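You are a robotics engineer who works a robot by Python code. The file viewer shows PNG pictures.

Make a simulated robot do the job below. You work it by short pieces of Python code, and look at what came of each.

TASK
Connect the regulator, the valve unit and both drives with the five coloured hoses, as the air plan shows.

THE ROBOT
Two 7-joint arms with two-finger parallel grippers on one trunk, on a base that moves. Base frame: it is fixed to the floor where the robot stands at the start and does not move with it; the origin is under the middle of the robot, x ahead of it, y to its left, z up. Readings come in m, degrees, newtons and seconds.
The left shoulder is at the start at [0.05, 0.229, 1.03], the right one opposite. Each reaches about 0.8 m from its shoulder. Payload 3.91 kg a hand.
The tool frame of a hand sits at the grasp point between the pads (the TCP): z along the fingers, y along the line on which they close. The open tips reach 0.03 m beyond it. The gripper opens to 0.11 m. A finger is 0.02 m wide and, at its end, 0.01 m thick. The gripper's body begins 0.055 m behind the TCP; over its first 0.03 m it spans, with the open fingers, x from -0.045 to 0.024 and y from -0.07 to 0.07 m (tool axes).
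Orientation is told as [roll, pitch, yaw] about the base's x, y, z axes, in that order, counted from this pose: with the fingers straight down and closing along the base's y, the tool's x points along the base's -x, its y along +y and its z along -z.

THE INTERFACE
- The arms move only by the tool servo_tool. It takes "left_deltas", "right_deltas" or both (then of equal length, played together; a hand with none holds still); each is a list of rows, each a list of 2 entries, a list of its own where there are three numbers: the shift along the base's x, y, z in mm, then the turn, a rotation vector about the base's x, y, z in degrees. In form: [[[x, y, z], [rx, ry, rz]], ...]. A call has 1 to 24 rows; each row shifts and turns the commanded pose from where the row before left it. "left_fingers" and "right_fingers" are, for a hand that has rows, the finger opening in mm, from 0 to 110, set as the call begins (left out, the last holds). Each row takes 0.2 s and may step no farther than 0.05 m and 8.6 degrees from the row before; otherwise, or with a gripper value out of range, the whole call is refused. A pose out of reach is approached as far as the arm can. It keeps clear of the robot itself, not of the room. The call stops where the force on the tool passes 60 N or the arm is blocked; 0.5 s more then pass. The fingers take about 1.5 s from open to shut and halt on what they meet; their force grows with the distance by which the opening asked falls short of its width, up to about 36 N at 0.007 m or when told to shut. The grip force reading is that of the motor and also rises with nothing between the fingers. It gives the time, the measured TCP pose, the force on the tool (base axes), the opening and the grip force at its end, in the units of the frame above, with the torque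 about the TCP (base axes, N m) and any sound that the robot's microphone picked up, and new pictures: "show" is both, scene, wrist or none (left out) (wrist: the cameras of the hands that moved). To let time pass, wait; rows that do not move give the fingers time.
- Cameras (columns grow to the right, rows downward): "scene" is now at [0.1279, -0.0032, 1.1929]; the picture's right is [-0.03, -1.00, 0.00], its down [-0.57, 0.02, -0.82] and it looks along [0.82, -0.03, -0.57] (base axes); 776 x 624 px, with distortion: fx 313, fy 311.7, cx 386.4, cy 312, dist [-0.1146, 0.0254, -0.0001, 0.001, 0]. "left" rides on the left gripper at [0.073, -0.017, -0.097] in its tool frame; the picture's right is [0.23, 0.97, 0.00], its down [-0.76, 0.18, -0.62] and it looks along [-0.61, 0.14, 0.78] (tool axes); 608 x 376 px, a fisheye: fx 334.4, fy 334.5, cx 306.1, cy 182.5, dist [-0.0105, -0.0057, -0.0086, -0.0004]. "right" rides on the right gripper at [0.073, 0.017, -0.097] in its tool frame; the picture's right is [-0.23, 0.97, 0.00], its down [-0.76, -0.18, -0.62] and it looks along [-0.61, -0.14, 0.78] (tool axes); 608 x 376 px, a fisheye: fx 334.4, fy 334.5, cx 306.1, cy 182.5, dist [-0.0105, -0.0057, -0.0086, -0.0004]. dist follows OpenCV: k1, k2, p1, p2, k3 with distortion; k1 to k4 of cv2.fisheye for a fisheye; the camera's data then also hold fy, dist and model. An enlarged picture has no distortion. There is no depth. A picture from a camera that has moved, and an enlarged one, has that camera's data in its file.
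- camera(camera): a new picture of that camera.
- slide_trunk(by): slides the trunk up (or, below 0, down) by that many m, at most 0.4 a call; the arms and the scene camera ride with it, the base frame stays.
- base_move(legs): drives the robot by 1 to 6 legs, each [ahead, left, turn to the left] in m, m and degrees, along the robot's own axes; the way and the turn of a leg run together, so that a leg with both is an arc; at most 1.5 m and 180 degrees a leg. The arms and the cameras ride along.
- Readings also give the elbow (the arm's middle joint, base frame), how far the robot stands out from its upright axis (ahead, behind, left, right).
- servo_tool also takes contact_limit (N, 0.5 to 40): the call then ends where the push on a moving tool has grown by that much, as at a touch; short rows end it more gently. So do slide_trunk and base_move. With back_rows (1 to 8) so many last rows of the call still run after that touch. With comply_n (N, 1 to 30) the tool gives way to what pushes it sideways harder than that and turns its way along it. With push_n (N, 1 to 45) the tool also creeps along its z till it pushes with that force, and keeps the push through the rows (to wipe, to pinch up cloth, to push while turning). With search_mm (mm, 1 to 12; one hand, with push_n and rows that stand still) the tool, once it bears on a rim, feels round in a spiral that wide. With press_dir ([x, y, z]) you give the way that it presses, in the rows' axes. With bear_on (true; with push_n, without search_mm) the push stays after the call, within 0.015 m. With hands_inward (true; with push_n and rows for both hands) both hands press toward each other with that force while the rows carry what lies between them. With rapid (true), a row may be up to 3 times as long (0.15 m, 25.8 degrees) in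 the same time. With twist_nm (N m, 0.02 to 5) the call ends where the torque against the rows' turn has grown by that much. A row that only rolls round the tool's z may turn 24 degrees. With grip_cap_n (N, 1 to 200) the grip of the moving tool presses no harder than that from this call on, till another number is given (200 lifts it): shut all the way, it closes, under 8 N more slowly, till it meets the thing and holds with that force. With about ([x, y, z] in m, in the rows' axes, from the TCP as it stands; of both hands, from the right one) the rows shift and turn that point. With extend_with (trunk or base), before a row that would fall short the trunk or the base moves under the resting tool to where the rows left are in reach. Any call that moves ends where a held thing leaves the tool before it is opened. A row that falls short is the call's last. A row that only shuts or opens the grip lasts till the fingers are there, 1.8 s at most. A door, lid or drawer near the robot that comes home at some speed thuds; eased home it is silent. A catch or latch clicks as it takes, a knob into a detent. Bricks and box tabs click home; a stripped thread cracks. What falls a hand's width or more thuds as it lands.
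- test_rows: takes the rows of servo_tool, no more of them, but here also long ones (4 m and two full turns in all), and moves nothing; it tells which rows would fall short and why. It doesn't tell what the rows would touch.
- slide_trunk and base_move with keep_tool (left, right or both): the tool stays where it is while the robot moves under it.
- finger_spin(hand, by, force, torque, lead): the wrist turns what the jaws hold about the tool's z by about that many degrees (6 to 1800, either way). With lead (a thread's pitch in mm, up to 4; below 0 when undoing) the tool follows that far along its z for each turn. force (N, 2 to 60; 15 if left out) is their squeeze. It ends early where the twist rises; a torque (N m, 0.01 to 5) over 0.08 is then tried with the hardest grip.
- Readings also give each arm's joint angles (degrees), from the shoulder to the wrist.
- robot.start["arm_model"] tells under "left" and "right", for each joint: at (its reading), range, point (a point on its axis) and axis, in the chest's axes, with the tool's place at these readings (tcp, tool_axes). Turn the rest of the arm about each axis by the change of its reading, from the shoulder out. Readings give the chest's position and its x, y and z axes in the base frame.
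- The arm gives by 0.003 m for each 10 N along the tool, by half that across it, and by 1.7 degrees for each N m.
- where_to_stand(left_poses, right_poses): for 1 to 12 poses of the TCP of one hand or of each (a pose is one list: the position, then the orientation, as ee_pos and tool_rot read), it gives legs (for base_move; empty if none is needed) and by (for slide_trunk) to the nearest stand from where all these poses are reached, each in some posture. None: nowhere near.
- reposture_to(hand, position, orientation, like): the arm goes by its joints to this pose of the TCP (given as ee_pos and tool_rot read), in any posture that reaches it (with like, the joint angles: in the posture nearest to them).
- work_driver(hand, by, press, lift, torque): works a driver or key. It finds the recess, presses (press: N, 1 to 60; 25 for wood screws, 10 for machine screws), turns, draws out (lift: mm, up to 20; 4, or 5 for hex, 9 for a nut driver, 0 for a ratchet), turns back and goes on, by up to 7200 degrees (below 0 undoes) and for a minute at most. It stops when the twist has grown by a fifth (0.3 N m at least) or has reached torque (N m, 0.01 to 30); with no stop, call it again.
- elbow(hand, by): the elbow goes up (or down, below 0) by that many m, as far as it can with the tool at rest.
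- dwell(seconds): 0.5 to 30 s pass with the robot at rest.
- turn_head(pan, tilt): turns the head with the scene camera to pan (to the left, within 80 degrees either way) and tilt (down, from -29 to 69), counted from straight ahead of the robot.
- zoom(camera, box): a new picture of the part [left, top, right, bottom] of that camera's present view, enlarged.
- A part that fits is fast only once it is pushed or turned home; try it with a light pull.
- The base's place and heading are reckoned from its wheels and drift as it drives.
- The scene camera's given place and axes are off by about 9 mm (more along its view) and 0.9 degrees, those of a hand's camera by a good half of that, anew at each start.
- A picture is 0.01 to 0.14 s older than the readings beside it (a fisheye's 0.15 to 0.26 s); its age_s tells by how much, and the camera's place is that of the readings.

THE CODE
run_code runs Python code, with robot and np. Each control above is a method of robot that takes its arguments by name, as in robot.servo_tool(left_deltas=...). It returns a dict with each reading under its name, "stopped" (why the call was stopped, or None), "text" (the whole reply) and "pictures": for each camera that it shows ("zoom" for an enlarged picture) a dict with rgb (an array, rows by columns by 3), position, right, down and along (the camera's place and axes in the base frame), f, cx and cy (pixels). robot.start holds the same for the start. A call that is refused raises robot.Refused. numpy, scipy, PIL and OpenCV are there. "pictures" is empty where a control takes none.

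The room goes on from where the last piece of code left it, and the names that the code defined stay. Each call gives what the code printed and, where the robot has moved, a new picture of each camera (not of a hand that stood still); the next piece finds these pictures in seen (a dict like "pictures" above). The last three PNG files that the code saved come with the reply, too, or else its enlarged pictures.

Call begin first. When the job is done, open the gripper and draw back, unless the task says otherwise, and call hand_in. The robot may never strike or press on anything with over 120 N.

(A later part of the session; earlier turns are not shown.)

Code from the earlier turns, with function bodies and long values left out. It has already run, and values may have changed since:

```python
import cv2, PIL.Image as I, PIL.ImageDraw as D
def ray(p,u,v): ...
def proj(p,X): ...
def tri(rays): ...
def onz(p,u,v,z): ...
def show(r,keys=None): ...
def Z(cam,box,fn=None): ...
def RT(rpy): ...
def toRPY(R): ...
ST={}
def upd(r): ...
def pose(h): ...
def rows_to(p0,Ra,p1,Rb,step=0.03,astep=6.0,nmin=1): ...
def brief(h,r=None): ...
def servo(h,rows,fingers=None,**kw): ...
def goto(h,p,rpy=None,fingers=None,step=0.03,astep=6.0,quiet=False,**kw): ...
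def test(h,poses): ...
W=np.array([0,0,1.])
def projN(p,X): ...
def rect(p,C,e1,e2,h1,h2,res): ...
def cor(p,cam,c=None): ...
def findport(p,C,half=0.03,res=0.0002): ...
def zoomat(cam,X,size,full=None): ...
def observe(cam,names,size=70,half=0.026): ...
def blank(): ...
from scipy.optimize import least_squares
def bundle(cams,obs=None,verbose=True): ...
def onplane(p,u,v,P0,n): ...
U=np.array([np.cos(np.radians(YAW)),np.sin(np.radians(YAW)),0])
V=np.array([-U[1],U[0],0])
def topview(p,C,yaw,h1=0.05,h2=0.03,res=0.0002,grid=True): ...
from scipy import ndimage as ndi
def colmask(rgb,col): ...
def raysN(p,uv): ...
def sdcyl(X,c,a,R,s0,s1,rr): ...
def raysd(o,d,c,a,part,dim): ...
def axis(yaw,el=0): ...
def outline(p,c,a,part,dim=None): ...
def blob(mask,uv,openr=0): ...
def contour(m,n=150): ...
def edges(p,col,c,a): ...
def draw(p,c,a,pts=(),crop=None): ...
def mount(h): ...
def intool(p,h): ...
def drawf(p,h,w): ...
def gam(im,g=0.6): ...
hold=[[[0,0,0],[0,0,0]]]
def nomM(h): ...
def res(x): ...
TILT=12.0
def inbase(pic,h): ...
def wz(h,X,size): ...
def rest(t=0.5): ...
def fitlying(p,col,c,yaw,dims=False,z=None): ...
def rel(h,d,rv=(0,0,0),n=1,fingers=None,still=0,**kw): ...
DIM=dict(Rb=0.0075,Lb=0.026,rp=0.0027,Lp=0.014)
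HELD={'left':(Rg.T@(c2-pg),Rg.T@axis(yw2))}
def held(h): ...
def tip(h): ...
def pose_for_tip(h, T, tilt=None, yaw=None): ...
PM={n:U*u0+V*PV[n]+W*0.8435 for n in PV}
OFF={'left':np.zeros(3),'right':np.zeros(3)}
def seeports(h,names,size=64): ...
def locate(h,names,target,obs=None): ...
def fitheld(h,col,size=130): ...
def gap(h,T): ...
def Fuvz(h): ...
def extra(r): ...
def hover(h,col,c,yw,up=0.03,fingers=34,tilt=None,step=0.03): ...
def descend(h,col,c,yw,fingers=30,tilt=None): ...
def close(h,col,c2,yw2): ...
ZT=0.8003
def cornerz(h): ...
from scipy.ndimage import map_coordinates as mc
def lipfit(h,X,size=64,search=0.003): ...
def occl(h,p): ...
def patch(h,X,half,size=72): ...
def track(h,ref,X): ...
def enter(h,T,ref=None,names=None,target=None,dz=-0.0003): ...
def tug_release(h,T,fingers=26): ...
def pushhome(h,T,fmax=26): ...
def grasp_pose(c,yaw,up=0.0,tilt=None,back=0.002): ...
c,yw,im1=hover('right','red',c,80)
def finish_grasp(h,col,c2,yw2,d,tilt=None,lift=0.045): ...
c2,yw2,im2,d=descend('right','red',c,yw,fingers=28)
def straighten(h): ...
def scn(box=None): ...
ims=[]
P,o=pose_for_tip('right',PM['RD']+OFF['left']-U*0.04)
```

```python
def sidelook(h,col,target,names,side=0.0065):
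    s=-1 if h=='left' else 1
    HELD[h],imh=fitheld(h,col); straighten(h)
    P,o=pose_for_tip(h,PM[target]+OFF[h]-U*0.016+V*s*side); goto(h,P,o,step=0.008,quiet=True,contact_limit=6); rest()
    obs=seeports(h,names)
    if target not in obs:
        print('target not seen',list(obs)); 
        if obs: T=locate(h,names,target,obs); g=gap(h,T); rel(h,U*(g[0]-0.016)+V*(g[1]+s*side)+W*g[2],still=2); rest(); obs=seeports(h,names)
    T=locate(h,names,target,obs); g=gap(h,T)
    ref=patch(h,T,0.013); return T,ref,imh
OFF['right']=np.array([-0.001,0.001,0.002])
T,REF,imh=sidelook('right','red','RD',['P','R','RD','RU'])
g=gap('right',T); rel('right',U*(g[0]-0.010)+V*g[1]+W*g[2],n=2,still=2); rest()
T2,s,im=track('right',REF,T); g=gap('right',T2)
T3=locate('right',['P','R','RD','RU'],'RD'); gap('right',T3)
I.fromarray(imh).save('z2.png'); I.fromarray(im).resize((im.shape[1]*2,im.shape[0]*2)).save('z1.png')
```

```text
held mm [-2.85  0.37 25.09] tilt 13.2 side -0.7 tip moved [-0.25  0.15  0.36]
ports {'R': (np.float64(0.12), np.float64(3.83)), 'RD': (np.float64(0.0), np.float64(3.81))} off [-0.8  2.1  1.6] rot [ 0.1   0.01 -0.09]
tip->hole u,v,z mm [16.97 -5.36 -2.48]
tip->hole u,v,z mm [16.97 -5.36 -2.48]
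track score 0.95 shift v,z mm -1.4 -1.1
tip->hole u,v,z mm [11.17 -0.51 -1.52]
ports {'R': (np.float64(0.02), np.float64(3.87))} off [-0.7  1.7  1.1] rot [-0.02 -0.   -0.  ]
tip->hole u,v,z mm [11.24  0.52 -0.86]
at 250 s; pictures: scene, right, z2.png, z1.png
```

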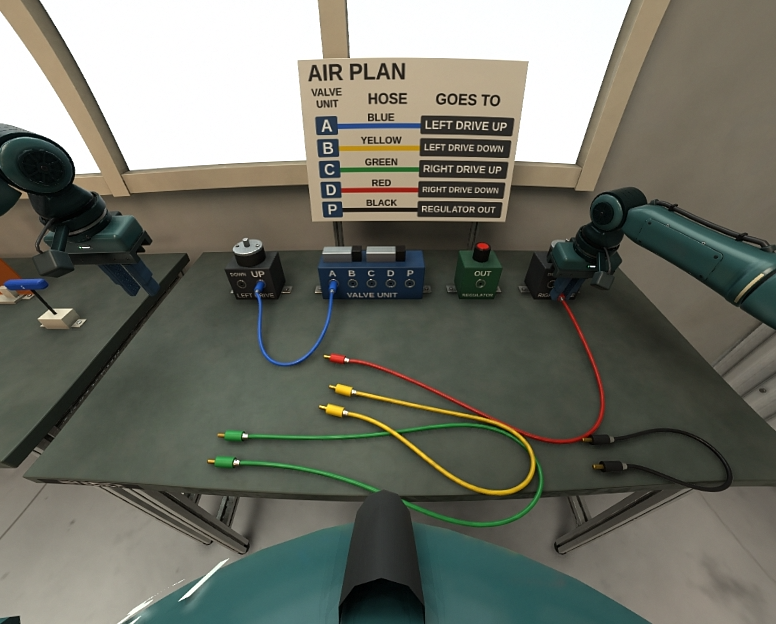

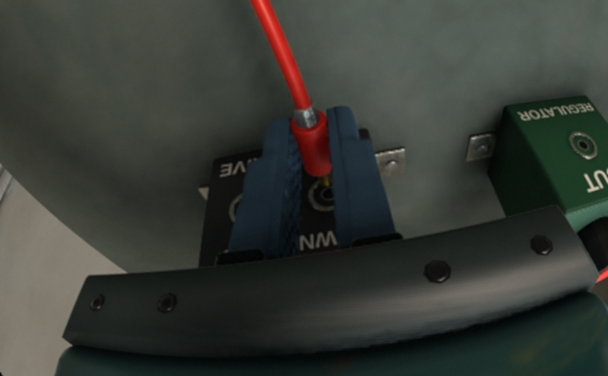

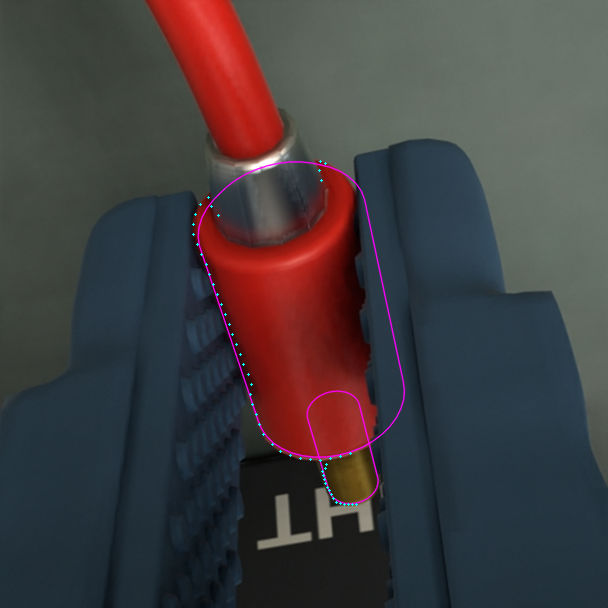

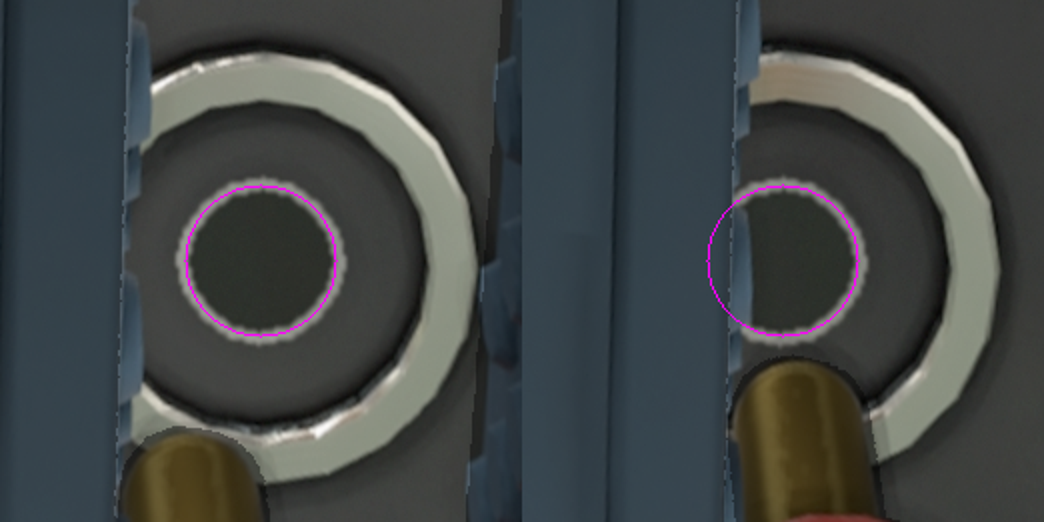

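```python
GR={'right':(np.array([-2.13,-0.27,24.69])/1000,np.array([-np.cos(np.radians(11.9)),0,np.sin(np.radians(11.9))]))}
def close(h,col,c2,yw2):
    pg,Rg=pose(h); HELD[h]=(Rg.T@(c2-pg),Rg.T@axis(yw2)); GR[h]=HELD[h]
    servo(h,hold*4,fingers=19); servo(h,hold*6,fingers=0); brief(h)
def fitheld(h,col,size=130):
    c,a=held(h); p=wz(h,c,size); P,R=pose(h); s=-1 if h=='left' else 1
    cb,cp=edges(p,col,c,a); w=0.0072
    poly=projN(p,P+np.array([[0.0105,s*w,-0.03],[0.0105,s*w,0.0305],[0.0105,s*(w+0.012),0.0305],[0.0105,s*(w+0.012),-0.03],[-0.0105,s*w,-0.03],[-0.0105,s*w,0.03]])@R.T)
    poly=cv2.convexHull(poly.astype(np.float32))
    keep=lambda C:C[[cv2.pointPolygonTest(poly,(float(u),float(v)),True)<-5 for u,v in C]]
    cb,cp=keep(cb),keep(cp)
    hull=outline(p,c,a,'body'); cb=cb[[abs(cv2.pointPolygonTest(hull,(float(u),float(v)),True))<22 for u,v in cb]]
    db,dp=raysN(p,cb),raysN(p,cp); c0,a0=GR[h]; t0=np.arctan2(a0[2],-a0[0])
    def un(x): return x[:3],np.array([-np.cos(x[3]),0,np.sin(x[3])])
    def res(x):
        ct,at=un(x); cc,aa=P+R@ct,R@at
        r=np.r_[raysd(p['position'],db,cc,aa,'body',DIM),raysd(p['position'],dp,cc,aa,'pin',DIM)]*1000
        r=np.sign(r)*np.sqrt(np.log1p((r/0.2)**2))*np.r_[np.full(len(db),0.2),np.full(len(dp),0.6)]
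        return np.r_[r,(x[0]-c0[0])/0.0007,x[1]/0.0005,(x[2]-c0[2])/0.0004,(x[3]-t0)/0.012]
    s_=least_squares(res,np.r_[HELD[h][0],t0],x_scale=[0.001]*3+[0.02]); ct,at=un(s_.x)
    print('held mm',(ct*1000).round(2),'tilt %.1f'%np.degrees(s_.x[3]),'tip moved since grasp',((ct+at*0.027-c0-a0*0.027)*1000).round(2))
    return (ct,at),draw(p,P+R@ct,R@at,(cb[::2],cp[::2]))
def trackat(h,ref,T,ugap):
    X=T+U*(ugap-(T-tip(h))@U)
    Tn,s,im=track(h,ref,X); return (Tn if s>0.7 else X),s,im
def enter(h,T,ref,ugap):
    for stop in (0.008,0.004):
        if ugap<=stop: continue
        T,s,im=trackat(h,ref,T,ugap); g=gap(h,T)
        rel(h,U*(ugap-stop)+V*g[1]+W*g[2],n=2,still=2); rest(); ugap=stop
    T,s,im=trackat(h,ref,T,ugap); g=gap(h,T)
    if np.hypot(g[1],g[2])>0.0005: rel(h,V*g[1]+W*g[2],still=2)
    n=int(ugap*1000+9); r=rel(h,U*n/1000,n=n,contact_limit=7); rest()
    g=gap(h,T); print('F',Fuvz(h).round(1))
    z=wz(h,tip(h),60)
    return T,-g[0],gam(z['rgb'],0.7)
HELD['right'],imh=fitheld('right','red')
ug=((T-tip('right'))@U*0.3+0.7*0.0103)
T,dep,im=enter('right',T2,REF,ug); print('depth',dep)
I.fromarray(np.hstack([imh,im])).save('z1.png')
```

```text
held mm [-2.28  0.22 24.81] tilt 12.2 tip moved since grasp [-0.12  0.49  0.26]
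track score 0.95 shift v,z mm 0.1 0.7
tip->hole u,v,z mm [10.75 -0.57 -1.42]
track score 0.95 shift v,z mm 0.3 0.1
tip->hole u,v,z mm [8.   0.18 0.06]
track score 0.94 shift v,z mm 0.6 0.5
tip->hole u,v,z mm [ 4.   -0.24  0.66]
tip->hole u,v,z mm [-8.66  0.41  0.34]
F [-4.5  0.9 -0. ]
depth 0.008661569641051201
at 257 s; pictures: scene, right, z1.png
```

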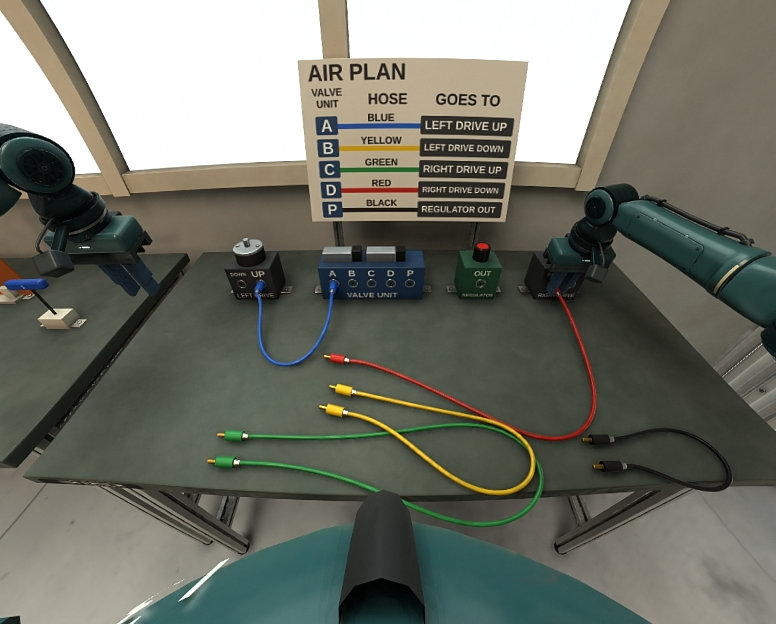

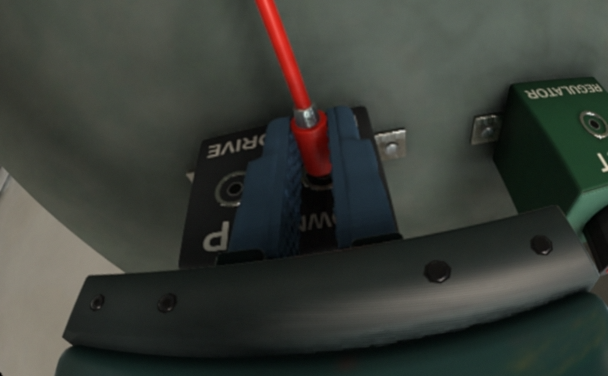

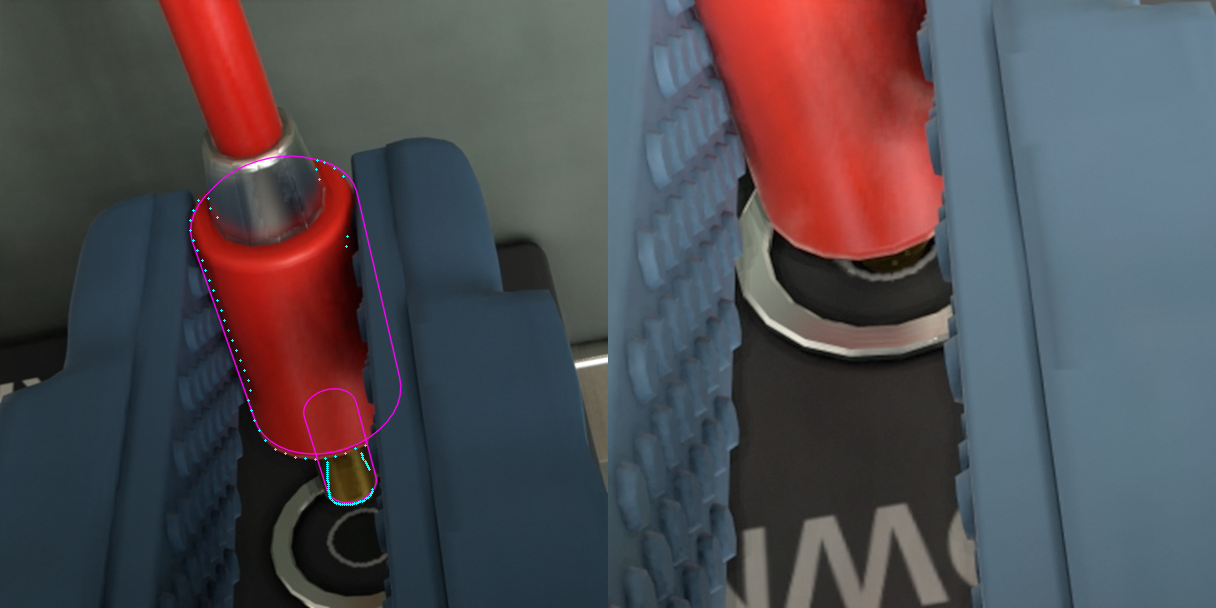

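```python
sn=pushhome('right',T); print('snap',sn)
if sn and tug_release('right',T):
    goto('right',[0.93,-0.30,0.97],[0,-12,20],quiet=True); rest()
    zs=Z('scene',[440,380,620,500],'z1.png')
```

```text
0 depth 8.5 [-7.   1.  -0.1] []
1 depth 9.7 [-9.1  0.9  0.4] []
2 depth 9.9 [-9.9  0.9  0.5] []
3 depth 9.9 [-13.6   1.2   1.1] []
4 depth 10.2 [-15.    1.8   1. ] []
5 depth 12.3 [-11.1   1.2   0.5] ['heard: snap']
6 depth 14.4 [-12.3   1.    1.9] []
7 depth 14.4 [-13.1   1.5   0.8] []
8 depth 14.5 [-18.4   1.4   1.3] []
snap True
pull depth 14.4 [ 0.4 -1.7 -1.9] []
pull depth 14.3 [ 2.9 -3.1 -2.4] []
pull depth 14.3 [ 4.4 -3.2 -0.9] []
right pos [1.025, -0.3382, 0.9143] rot [0.2, -13.4, 3.3] F [0.5, 0.4, 0.6] w 0.0254 g 0.1 stop None
at 275 s; pictures: scene, right, z1.png
```

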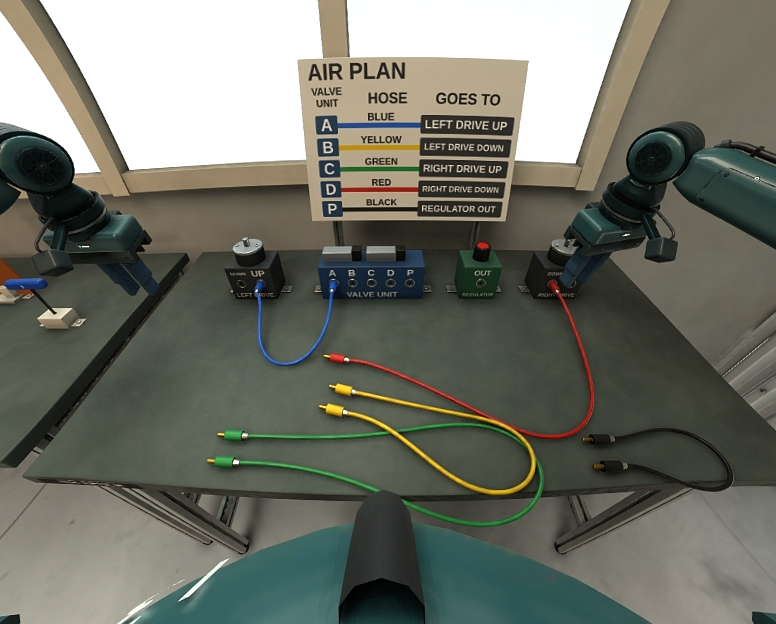

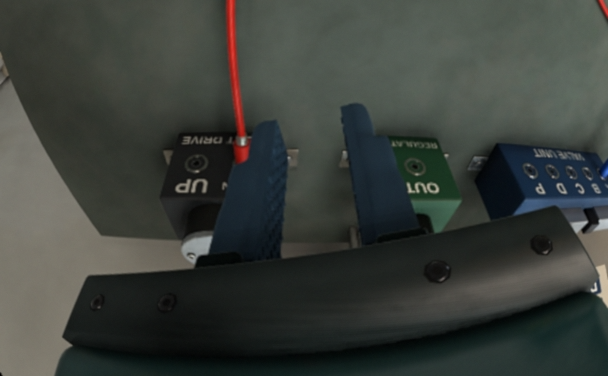

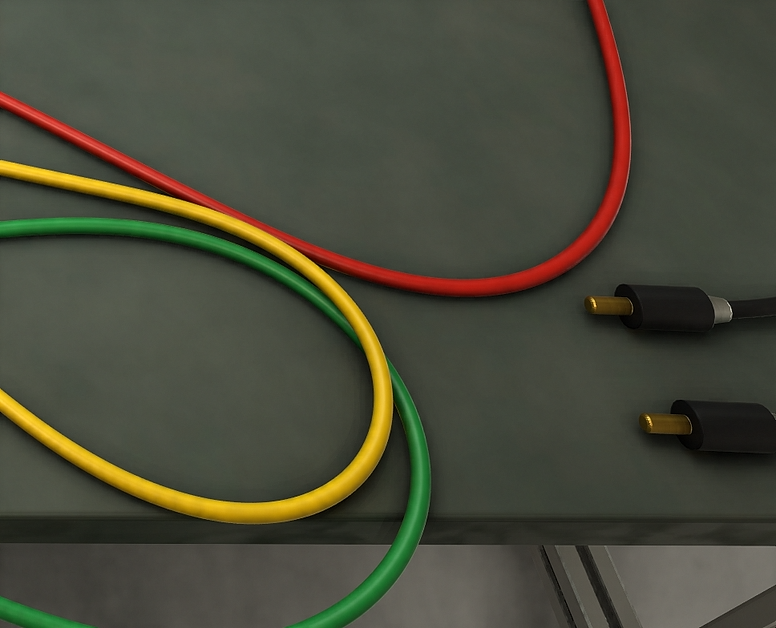

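```python
def pick(h,col,c,yw,fingers=28,lift=0.045):
    c,yw,im1=hover(h,col,np.array(c),yw,fingers=fingers+10)
    c2,yw2,im2,d=descend(h,col,c,yw,fingers=fingers)
    if abs(cornerz(h)-ZT)<0.003 and np.linalg.norm(d[:2])<0.005:
        im=finish_grasp(h,col,c2,yw2,d,lift=lift); I.fromarray(im).save('z1.png'); return True
    print('check',cornerz(h)); I.fromarray(np.hstack([im1,im2])).save('z1.png'); return False
goto('right',[0.86,0.03,0.93],[0,-12,70],fingers=40,quiet=True)
pick('right','red',[0.859,0.097,0.808],80)
```

```text
plug [0.8585 0.0972 0.8078] yaw 81.0 med 0.09
STOPPED stopped in row 6 (right hand): the force on the tool changed by as much as was asked; the commanded pose now lies on the row's line, as far along as the tool got
right pos [0.8568, 0.0918, 0.8317] rot [-0.4, -11.9, 81.3] F [-0.5, -0.8, 0.2] w 0.0279 g 0.1 stop None
plug [0.8592 0.0961 0.8078] yaw 80.8 med 0.15
diff mm [ 1.3 -2.7  0. ] dyaw -0.5
plug [0.8593 0.0941 0.8075] yaw 80.8 med 0.18
right pos [0.8587, 0.0877, 0.8312] rot [-0.1, -12.2, 80.5] F [0.0, 0.5, -0.1] w 0.0136 g 36.0 stop None
HELD [-1.2682  0.4715 24.5575]
right pos [0.8572, 0.0811, 0.8764] rot [-0.1, -12.2, 80.5] F [0.5, 0.1, 1.1] w 0.0136 g 36.1 stop None
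held mm [-1.45  0.02 24.57] tilt 12.4 tip moved since grasp [-0.16 -0.6   0.11]
at 290 s; pictures: scene, right, z1.png
```

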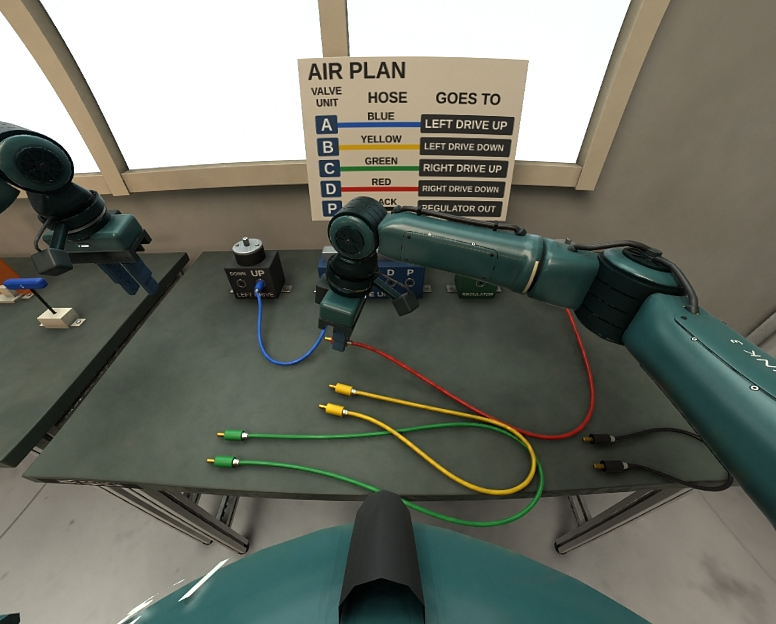

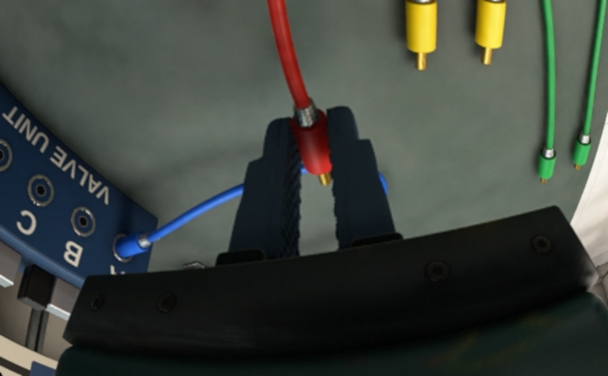

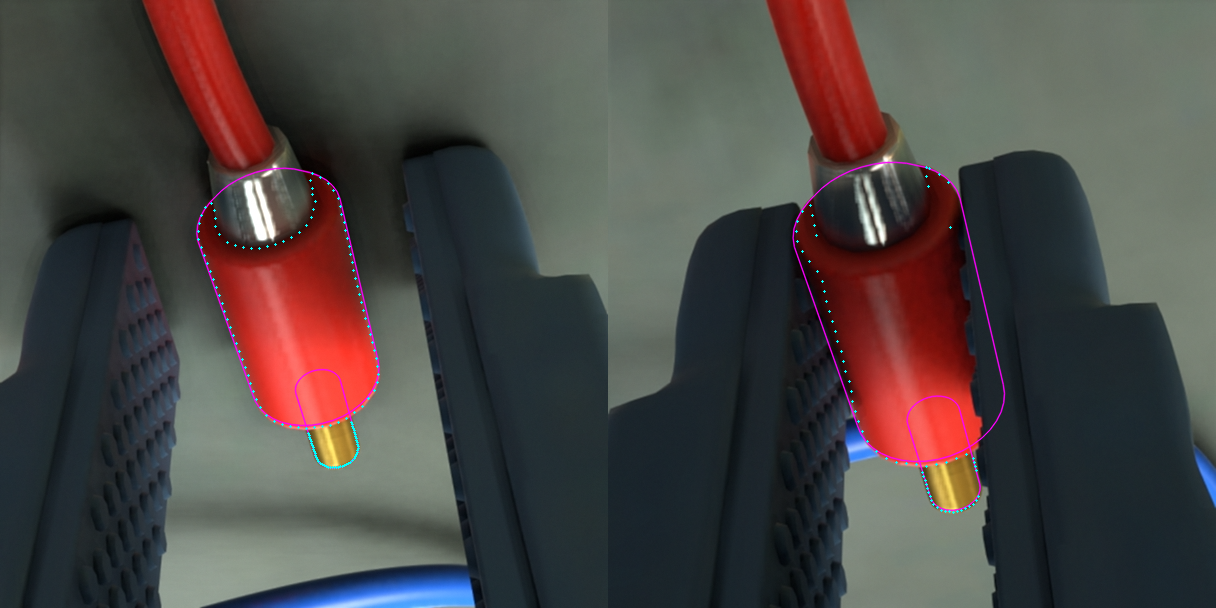

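```python
def carry(h,pts,target):
    for p,y in pts: goto(h,p,[0,-12,y],step=0.015,astep=4,quiet=True)
    P,o=pose_for_tip(h,PM[target]+OFF[h]-U*0.04); goto(h,P,o,step=0.012,astep=3,quiet=True); rest()
carry('right',[([0.925,0.05,0.90],55)],'D')
T,REF,imh=sidelook('right','red','D',['B','C','D','P','R'])
I.fromarray(np.hstack([imh,cv2.resize(gam(REF[2],0.7),(608,608))])).save('z1.png')
```

```text
held mm [-1.51  0.07 24.66] tilt 12.5 tip moved since grasp [-0.21 -0.55  0.25]
ports {'B': (np.float64(0.04), np.float64(3.8)), 'C': (np.float64(0.01), np.float64(3.8)), 'D': (np.float64(0.0), np.float64(3.79)), 'R': (np.float64(0.16), np.float64(3.82))} off [ 1.3  1.7 -1.1] rot [0.14 0.01 0.01]
tip->hole u,v,z mm [17.29 -6.9  -0.92]
at 298 s; pictures: scene, right, z1.png
```

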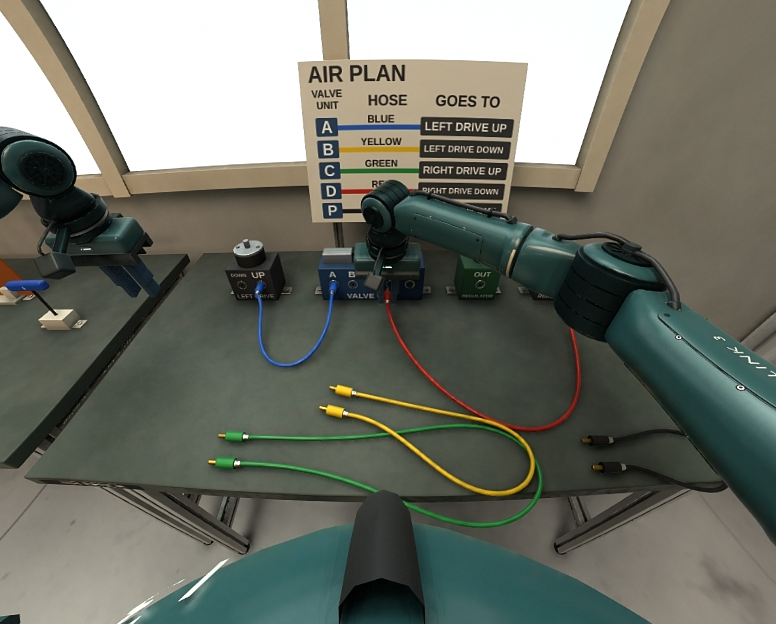

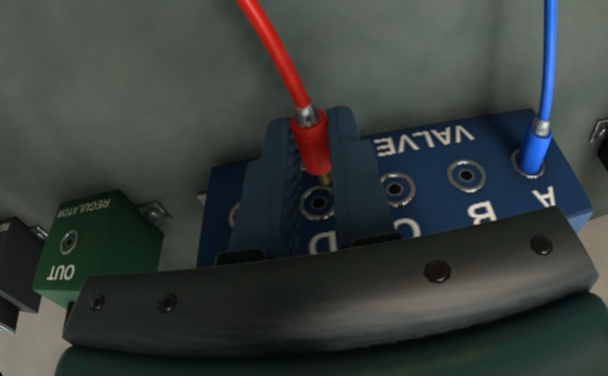

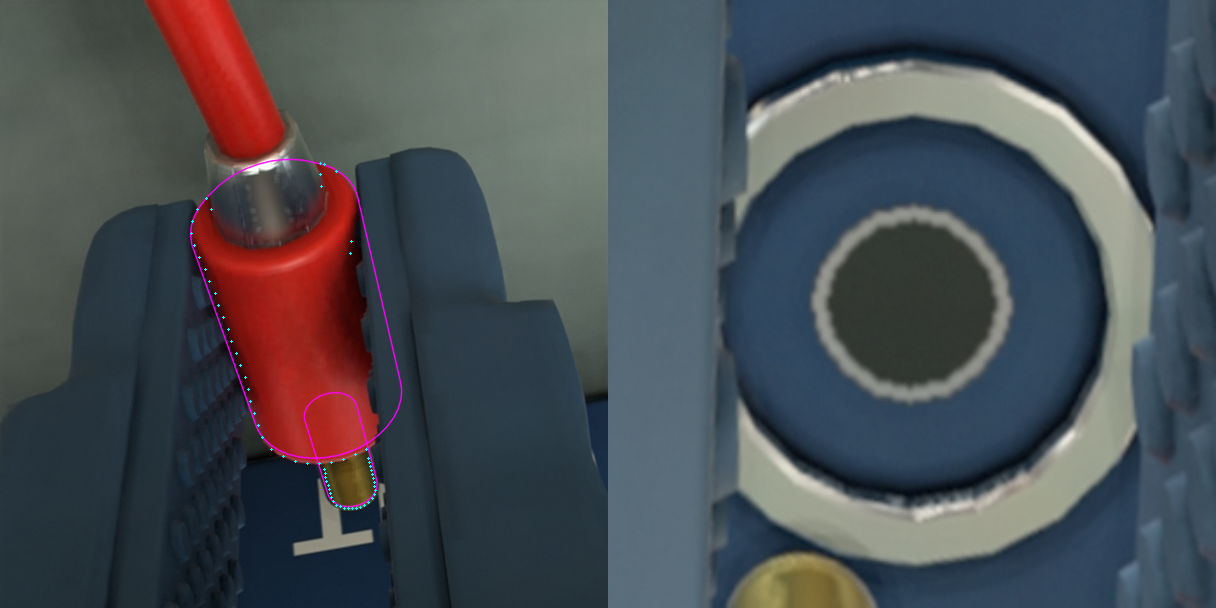

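```python
def plug_in(h,T,ref):
    T,dep,im=enter(h,T,ref,(T-tip(h))@U); print('depth %.1f'%(dep*1000)); done=False; ims=[im]
    if dep>0.0035:
        sn=pushhome(h,T); print('snap',sn)
        ims.append(gam(wz(h,held(h)[0],130)['rgb'],0.8))
        if sn: done=tug_release(h,T)
    I.fromarray(np.hstack(ims)).save('z1.png'); return T,done
T,done=plug_in('right',T,REF); print(done)
```

```text
track score 1.00 shift v,z mm -0.0 -0.0
tip->hole u,v,z mm [17.29 -6.9  -0.92]
track score 0.93 shift v,z mm -0.5 1.8
tip->hole u,v,z mm [ 8.   -0.61 -0.22]
track score 0.93 shift v,z mm 0.4 -0.0
tip->hole u,v,z mm [4.   0.56 0.08]
tip->hole u,v,z mm [-8.04 -0.42 -0.56]
F [-5.8 -2.   1.7]
depth 8.0
0 depth 9.5 [-8.1 -2.3  0.3] []
1 depth 9.9 [-10.5  -2.    0. ] []
2 depth 9.8 [-11.7  -2.5   0.5] []
3 depth 9.2 [-14.1  -1.7   0.4] []
4 depth 9.4 [-15.   -1.7   0.2] []
5 depth 14.7 [-11.   -1.6   1.8] ['heard: snap']
6 depth 14.1 [-11.9  -1.1  -0.4] []
7 depth 14.0 [-15.7  -2.6   0.4] []
8 depth 14.1 [-21.1  -1.8   0.3] []
snap True
pull depth 14.0 [ 1.1  2.6 -1. ] []
pull depth 14.0 [ 3.5  3.4 -2.6] []
pull depth 14.4 [ 5.9  3.  -1.3] []
right pos [1.0064, 0.0104, 0.9142] rot [-0.3, -12.7, 3.4] F [-0.5, 0.1, 0.5] w 0.0256 g 0.0 stop None
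True
at 322 s; pictures: scene, right, z1.png
```

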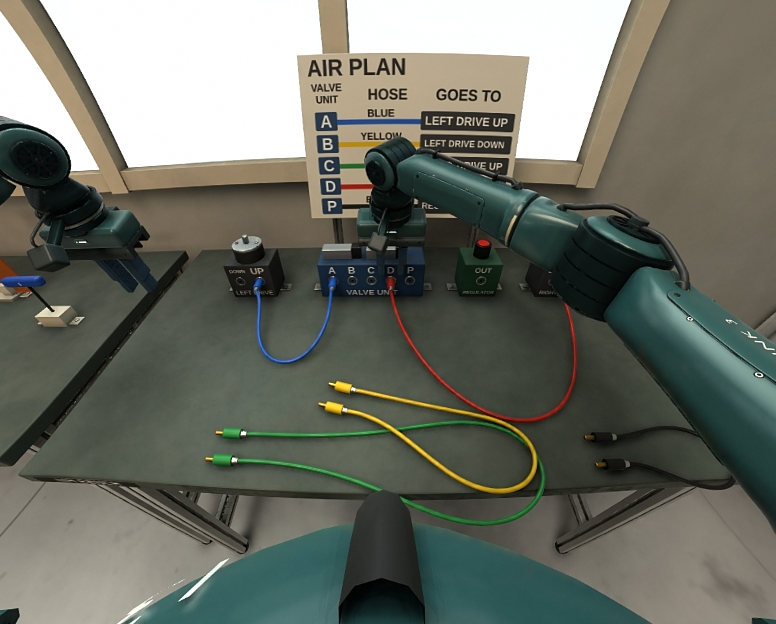

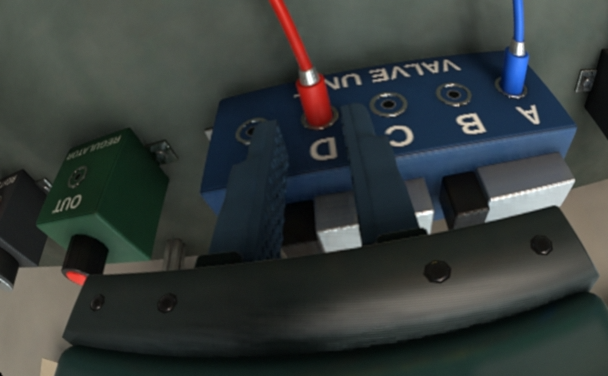

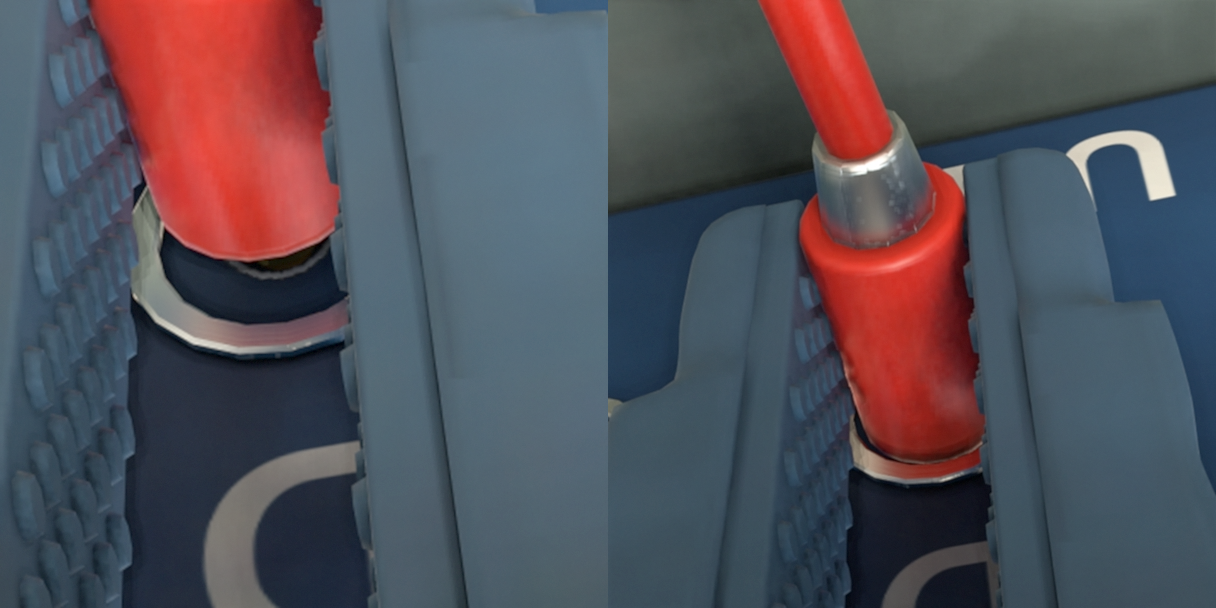

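```python
goto('right',[0.88,-0.15,0.97],[0,-12,30],quiet=True); rest()
sc=robot.camera(camera='scene')['pictures']['scene']
zs=Z('scene',[570,410,660,490]); 
print(onz(sc,598,438,0.808),onz(sc,609,465,0.808))
test('right',[([0.70,-0.32,0.87],[0,-12,90]),([0.70,-0.32,0.832],[0,-12,90])])
P,o=grasp_pose([0.705,-0.31,0.808],90,0.04); goto('right',P,o,fingers=44); rest()
p=wz('right',[0.705,-0.31,0.808],170); I.fromarray(np.hstack([p['rgb'],gam(p['rgb'],0.6)])).save('z1.png')
```

```text
[ 0.7191 -0.3039  0.808 ] [ 0.6795 -0.3041  0.808 ]
5 every row is in reach
right pos [0.7063, -0.3178, 0.8714] rot [-0.3, -12.3, 90.1] F [-0.1, 0.8, 0.6] w 0.0439 g 0.1 stop None
   err mm 1.5 deg 0.4 q [68.3, 93.1, -73.0, 133.5, 96.3, -77.1, -46.8] elbow [0.478, -0.5539, 1.0798]
at 327 s; pictures: scene, right, z1.png
```

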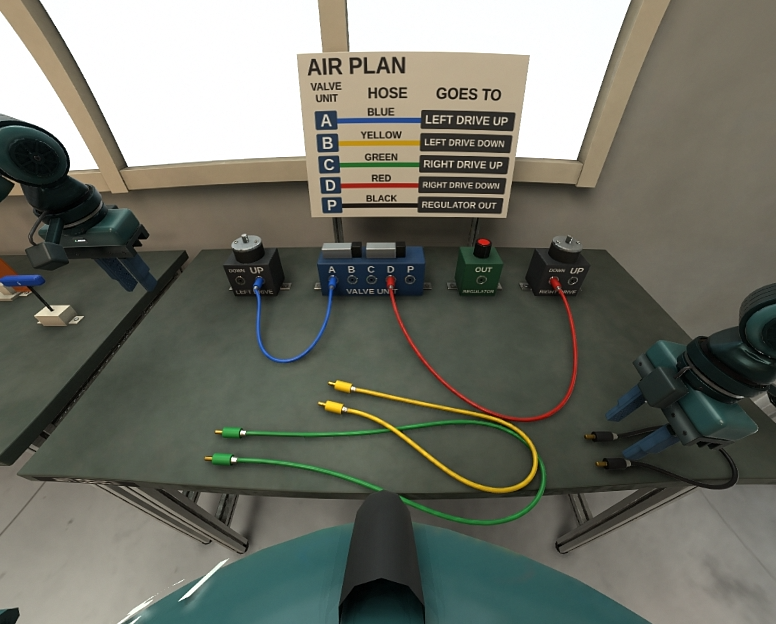

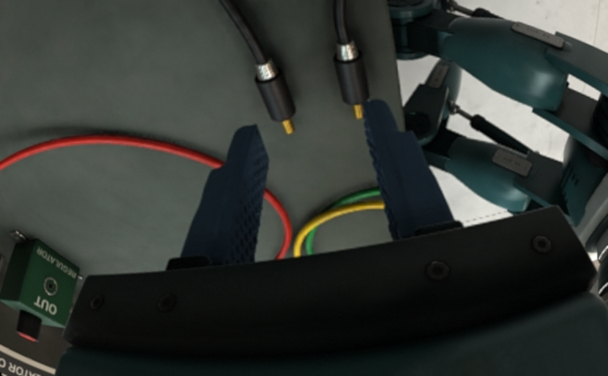

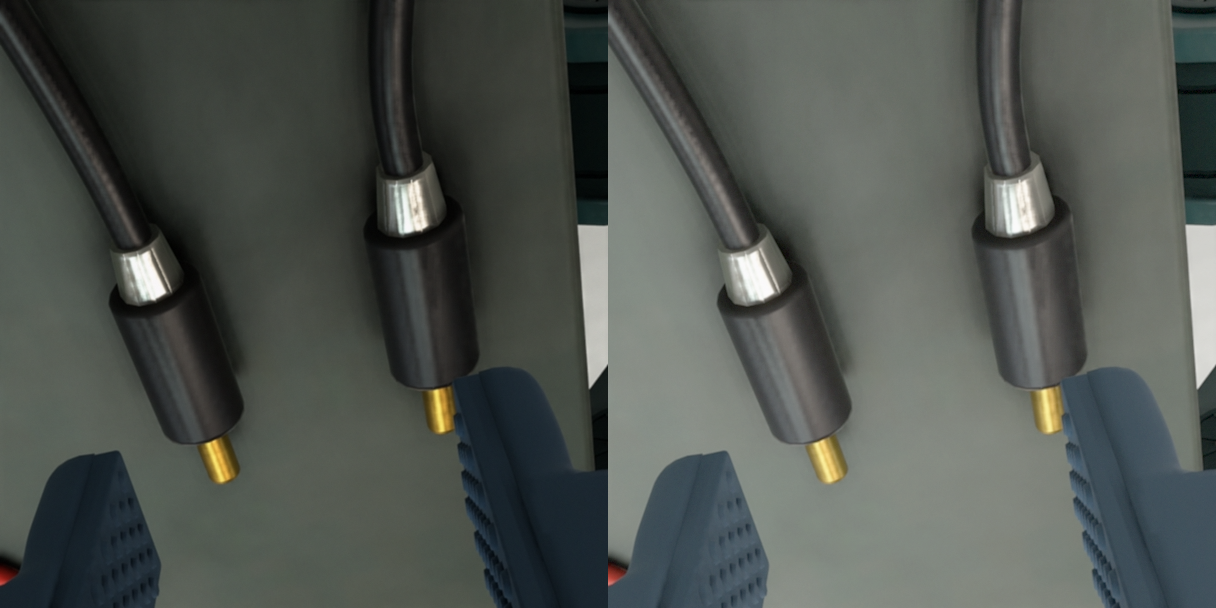

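```python
g=cv2.GaussianBlur(p['rgb'].astype(np.float32),(0,0),1.5)
for n,(u,v) in dict(body=(190,370),bodyL=(140,360),bodyhi=(165,370),shadow=(222,340),table=(280,370),fing=(90,540),ferr=(150,275),edgeR=(225,380)).items(): print(n,g[v,u])
_cm=colmask
def colmask(rgb,col):
    if col!='black': return _cm(rgb,col)
    g=cv2.GaussianBlur(rgb.astype(np.float32),(0,0),1.5); R,G,B=g[...,0],g[...,1],g[...,2]
    return ((G-(R+B)/2)<0.03*G+0.3)&(B-R<0.16*G+2)&(R-B<0.3*G+4)&(G<125)
m=colmask(p['rgb'],'black')
def edges(p,col,c,a):
    mk=colmask(p['rgb'],col)
    if col=='black':
        lim=np.zeros(mk.shape,np.uint8); cv2.fillConvexPoly(lim,outline(p,c,a,'body').astype(np.int32),1); mk&=cv2.dilate(lim,np.ones((41,41),np.uint8))>0
    mb=blob(mk,projN(p,c)[0],3)
    gold=colmask(p['rgb'],'gold')
    mp=blob(gold&~mb,projN(p,c+a*0.023)[0],2)
    cb=contour(mb); cp=contour(mp,80)
    db=ndi.distance_transform_edt(~mb); cp=cp[db[cp[:,1].astype(int),cp[:,0].astype(int)]>4]
    return cb,cp
c=onz(p,178,360,0.808); print(c)
c,yw,im=fitlying(p,'black',c,94)
I.fromarray(np.hstack([im,np.dstack([m*255]*3).astype(np.uint8)])).save('z1.png')
```

```text
body [70.9616 67.4611 63.0766]
bodyL [28.4269 30.9846 31.0657]
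bodyhi [65.9801 70.8587 70.0817]
shadow [25.7311 27.3648 23.7322]
table [77.7508 82.9701 74.5559]
fing [22.9352 34.4302 41.9186]
ferr [246.2088 245.446  243.2482]
edgeR [17.5786 16.9328 15.1175]
[ 0.725  -0.3107  0.808 ]
plug [ 0.7255 -0.3118  0.8078] yaw 93.4 med 0.28
at 327 s; pictures: z1.png
```

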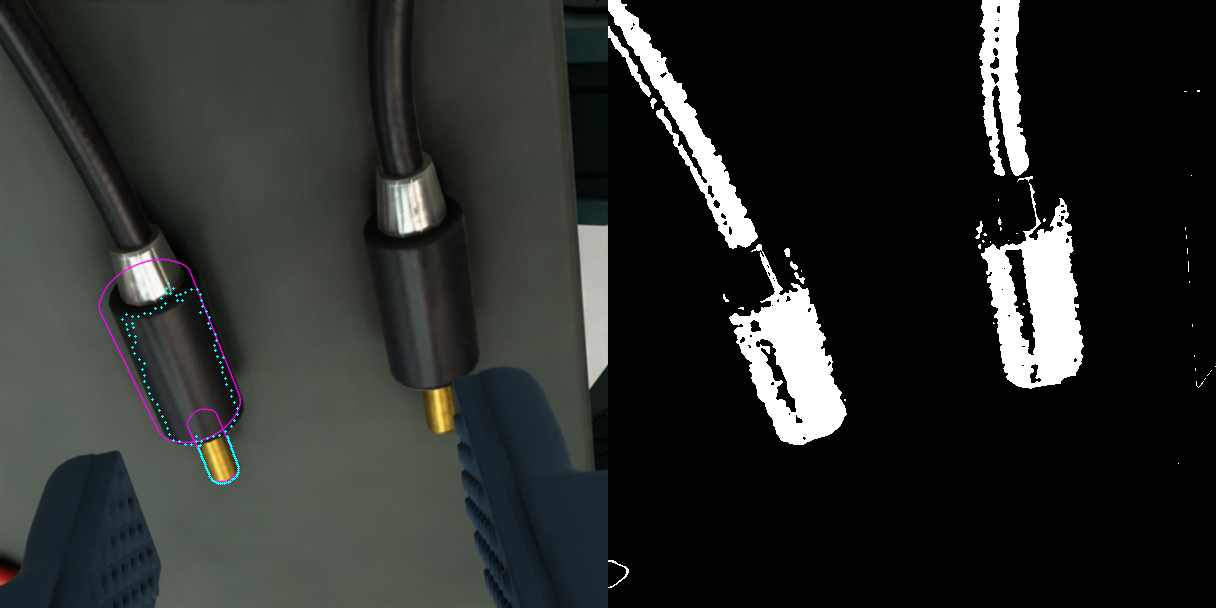

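```python
_edges0=edges
def edges(p,col,c,a,reach=12):
    if col!='black': return _edges0(p,col,c,a)
    mp=blob(colmask(p['rgb'],'gold'),projN(p,c+a*0.023)[0],2)
    # shift the model so that its pin sits on the seen pin
    cp=contour(mp,80); ax=projN(p,c+a*0.027)[0]-projN(p,c)[0]; ax/=np.linalg.norm(ax); nx=np.array([-ax[1],ax[0]])
    po=outline(p,c,a,'pin'); sh=ax*((cp@ax).max()-(po@ax).max())
    far=cp[cp@ax>(cp@ax).max()-30]; pf=po[po@ax>(po@ax).max()-30]
    if np.ptp(far@nx)>0.85*np.ptp(pf@nx): sh=sh+nx*((np.max(far@nx)+np.min(far@nx))/2-(np.max(pf@nx)+np.min(pf@nx))/2)
    hull=outline(p,c,a,'body')+sh; m=np.zeros(mp.shape,np.uint8); cv2.fillConvexPoly(m,hull.astype(np.int32),1)
    pts=contour(m>0,140); sd=ndi.gaussian_filter(ndi.distance_transform_edt(m==0)-ndi.distance_transform_edt(m>0),3)
    gy,gx=np.gradient(sd); L=np.log(ndi.gaussian_filter(p['rgb'].astype(float).mean(2),1.0)+8); dp=ndi.distance_transform_edt(~mp); out=[]
    for q in pts:
        i,j=int(q[1]),int(q[0]); n=np.array([gx[i,j],gy[i,j]]); n/=np.linalg.norm(n)+1e-9
        if n@ax<-0.5 or dp[i,j]<12: continue
        t=np.arange(-reach,reach+.1,0.5); pr=mc(L,[q[1]+t*n[1],q[0]+t*n[0]],order=1,mode='nearest'); d=pr[4:]-pr[:-4]; k=np.argmax(d)
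        if d[k]>0.08: out.append(q+n*t[k+2])
    cb=np.array(out); db=ndi.distance_transform_edt(m==0); cp=cp[db[cp[:,1].astype(int),cp[:,0].astype(int)]>6]
    return cb,cp
def fitlying(p,col,c,yaw,dims=False,z=None):
    z=ZT+DIM['Rb'] if z is None else z
    c=np.array(c,float)
    for it in range(3 if col=='black' else 1):
        cb,cp=edges(p,col,c,axis(yaw)); db,dp=raysN(p,cb),raysN(p,cp)
        def res(x):
            cc=np.array([x[0],x[1],z]); a=axis(x[2]*1000)
            return np.r_[raysd(p['position'],db,cc,a,'body',DIM),raysd(p['position'],dp,cc,a,'pin',DIM)]*1000
        if col=='black': x=np.r_[c[0],c[1],yaw/1000]
        else:
            c0=onz(p,*cb.mean(0),z); tp=onz(p,*cp.mean(0),z); x=np.r_[c0[0],c0[1],np.degrees(np.arctan2(*(tp-c0)[1::-1]))/1000]
        for fs in(1.5,0.3): s=least_squares(res,x,loss='cauchy',f_scale=fs,x_scale=0.001); x=s.x
        c=np.array([x[0],x[1],z]); yaw=x[2]*1000
    print('plug',c,'yaw %.1f med %.2f'%(yaw,np.median(np.abs(s.fun))))
    return c,yaw,draw(p,c,axis(yaw),(cb[::2],cp[::2]))
c,yw,im=fitlying(p,'black',c,yw); I.fromarray(im).save('z0.png')
pick('right','black',c,yw)
```

```text
plug [ 0.7247 -0.3118  0.8078] yaw 91.4 med 0.10
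plug [ 0.7234 -0.3116  0.8078] yaw 91.3 med 0.09
right pos [0.7252, -0.3212, 0.8362] rot [0.3, -12.1, 91.4] F [-0.1, -1.3, -0.3] w 0.0274 g 0.1 stop None
   err mm 3.0 deg 0.3 q [64.4, 88.5, -75.6, 128.0, 92.1, -73.8, -49.6] elbow [0.5019, -0.5505, 1.0669]
STOPPED stopped in row 8 (right hand): the force on the tool changed by as much as was asked; the commanded pose now lies on the row's line, as far along as the tool got
right pos [0.724, -0.3211, 0.8304] rot [0.3, -12.1, 91.4] F [0.5, -0.6, -0.3] w 0.0273 g 0.2 stop None
plug [ 0.7225 -0.3144  0.8078] yaw 91.8 med 0.09
diff mm [-1.3 -0.4  1.3] dyaw 0.4
plug [ 0.7235 -0.3128  0.8078] yaw 91.4 med 0.07
right pos [0.7237, -0.321, 0.8314] rot [0.3, -12.2, 91.9] F [-0.1, 0.8, 0.0] w 0.0136 g 36.1 stop None
HELD [-3.0063 -0.1002 24.9128]
right pos [0.7228, -0.3287, 0.8763] rot [0.3, -12.2, 91.9] F [0.2, -0.4, -0.4] w 0.0136 g 35.8 stop None
held mm [-3.    0.1  24.94] tilt 12.1 tip moved since grasp [0.01 0.22 0.03]
at 340 s; pictures: scene, right, z0.png, z1.png
```

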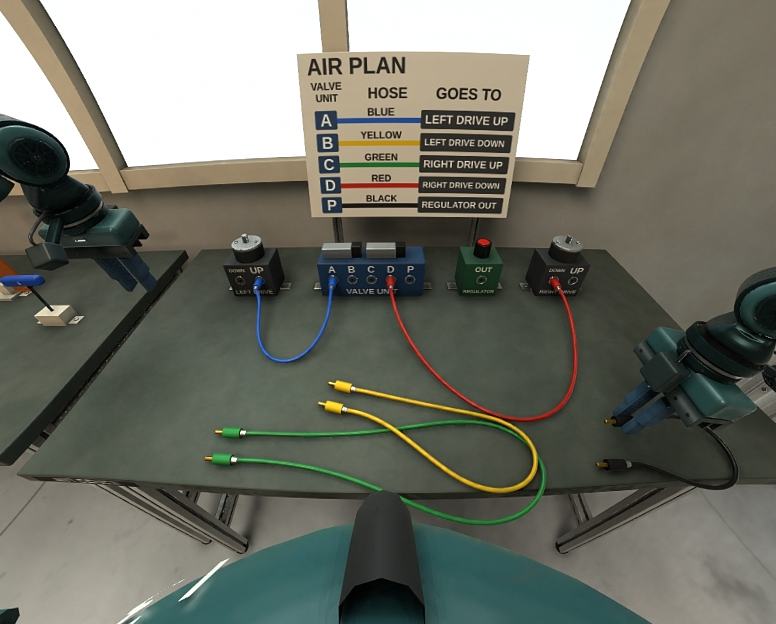

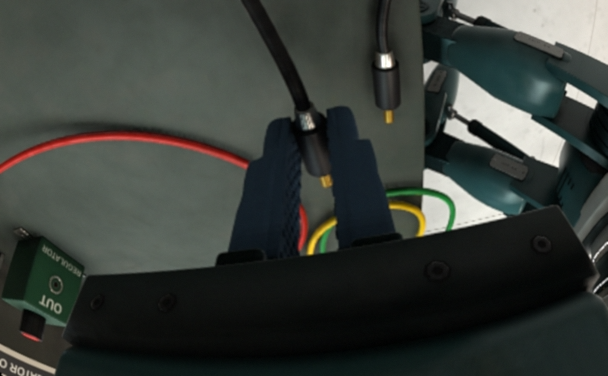

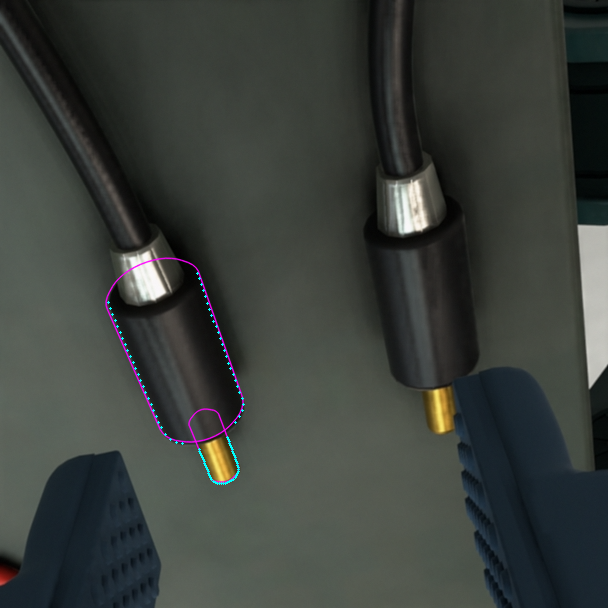

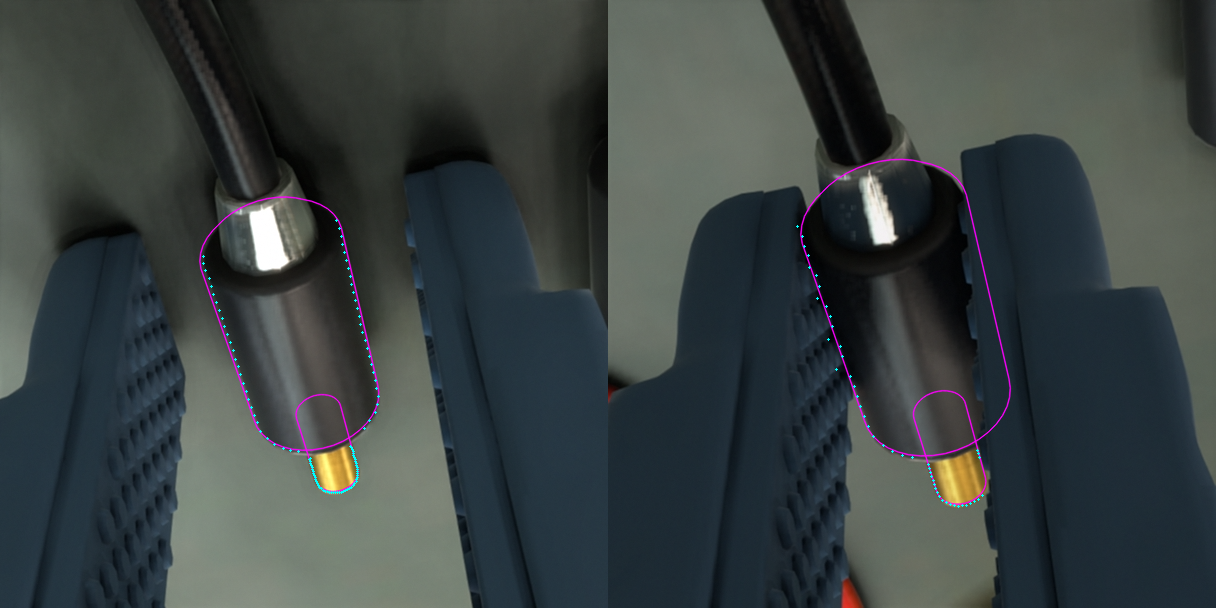

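```python
ims=[]
for p,y in [([0.82,-0.35,0.92],75),([0.89,-0.28,0.98],40)]:
    goto('right',p,[0,-12,y],step=0.012,astep=3,quiet=True); ims.append(scn([380,200,776,540]))
I.fromarray(np.hstack(ims)).save('z1.png')
```

```text
at 346 s; pictures: scene, right, z1.png
```

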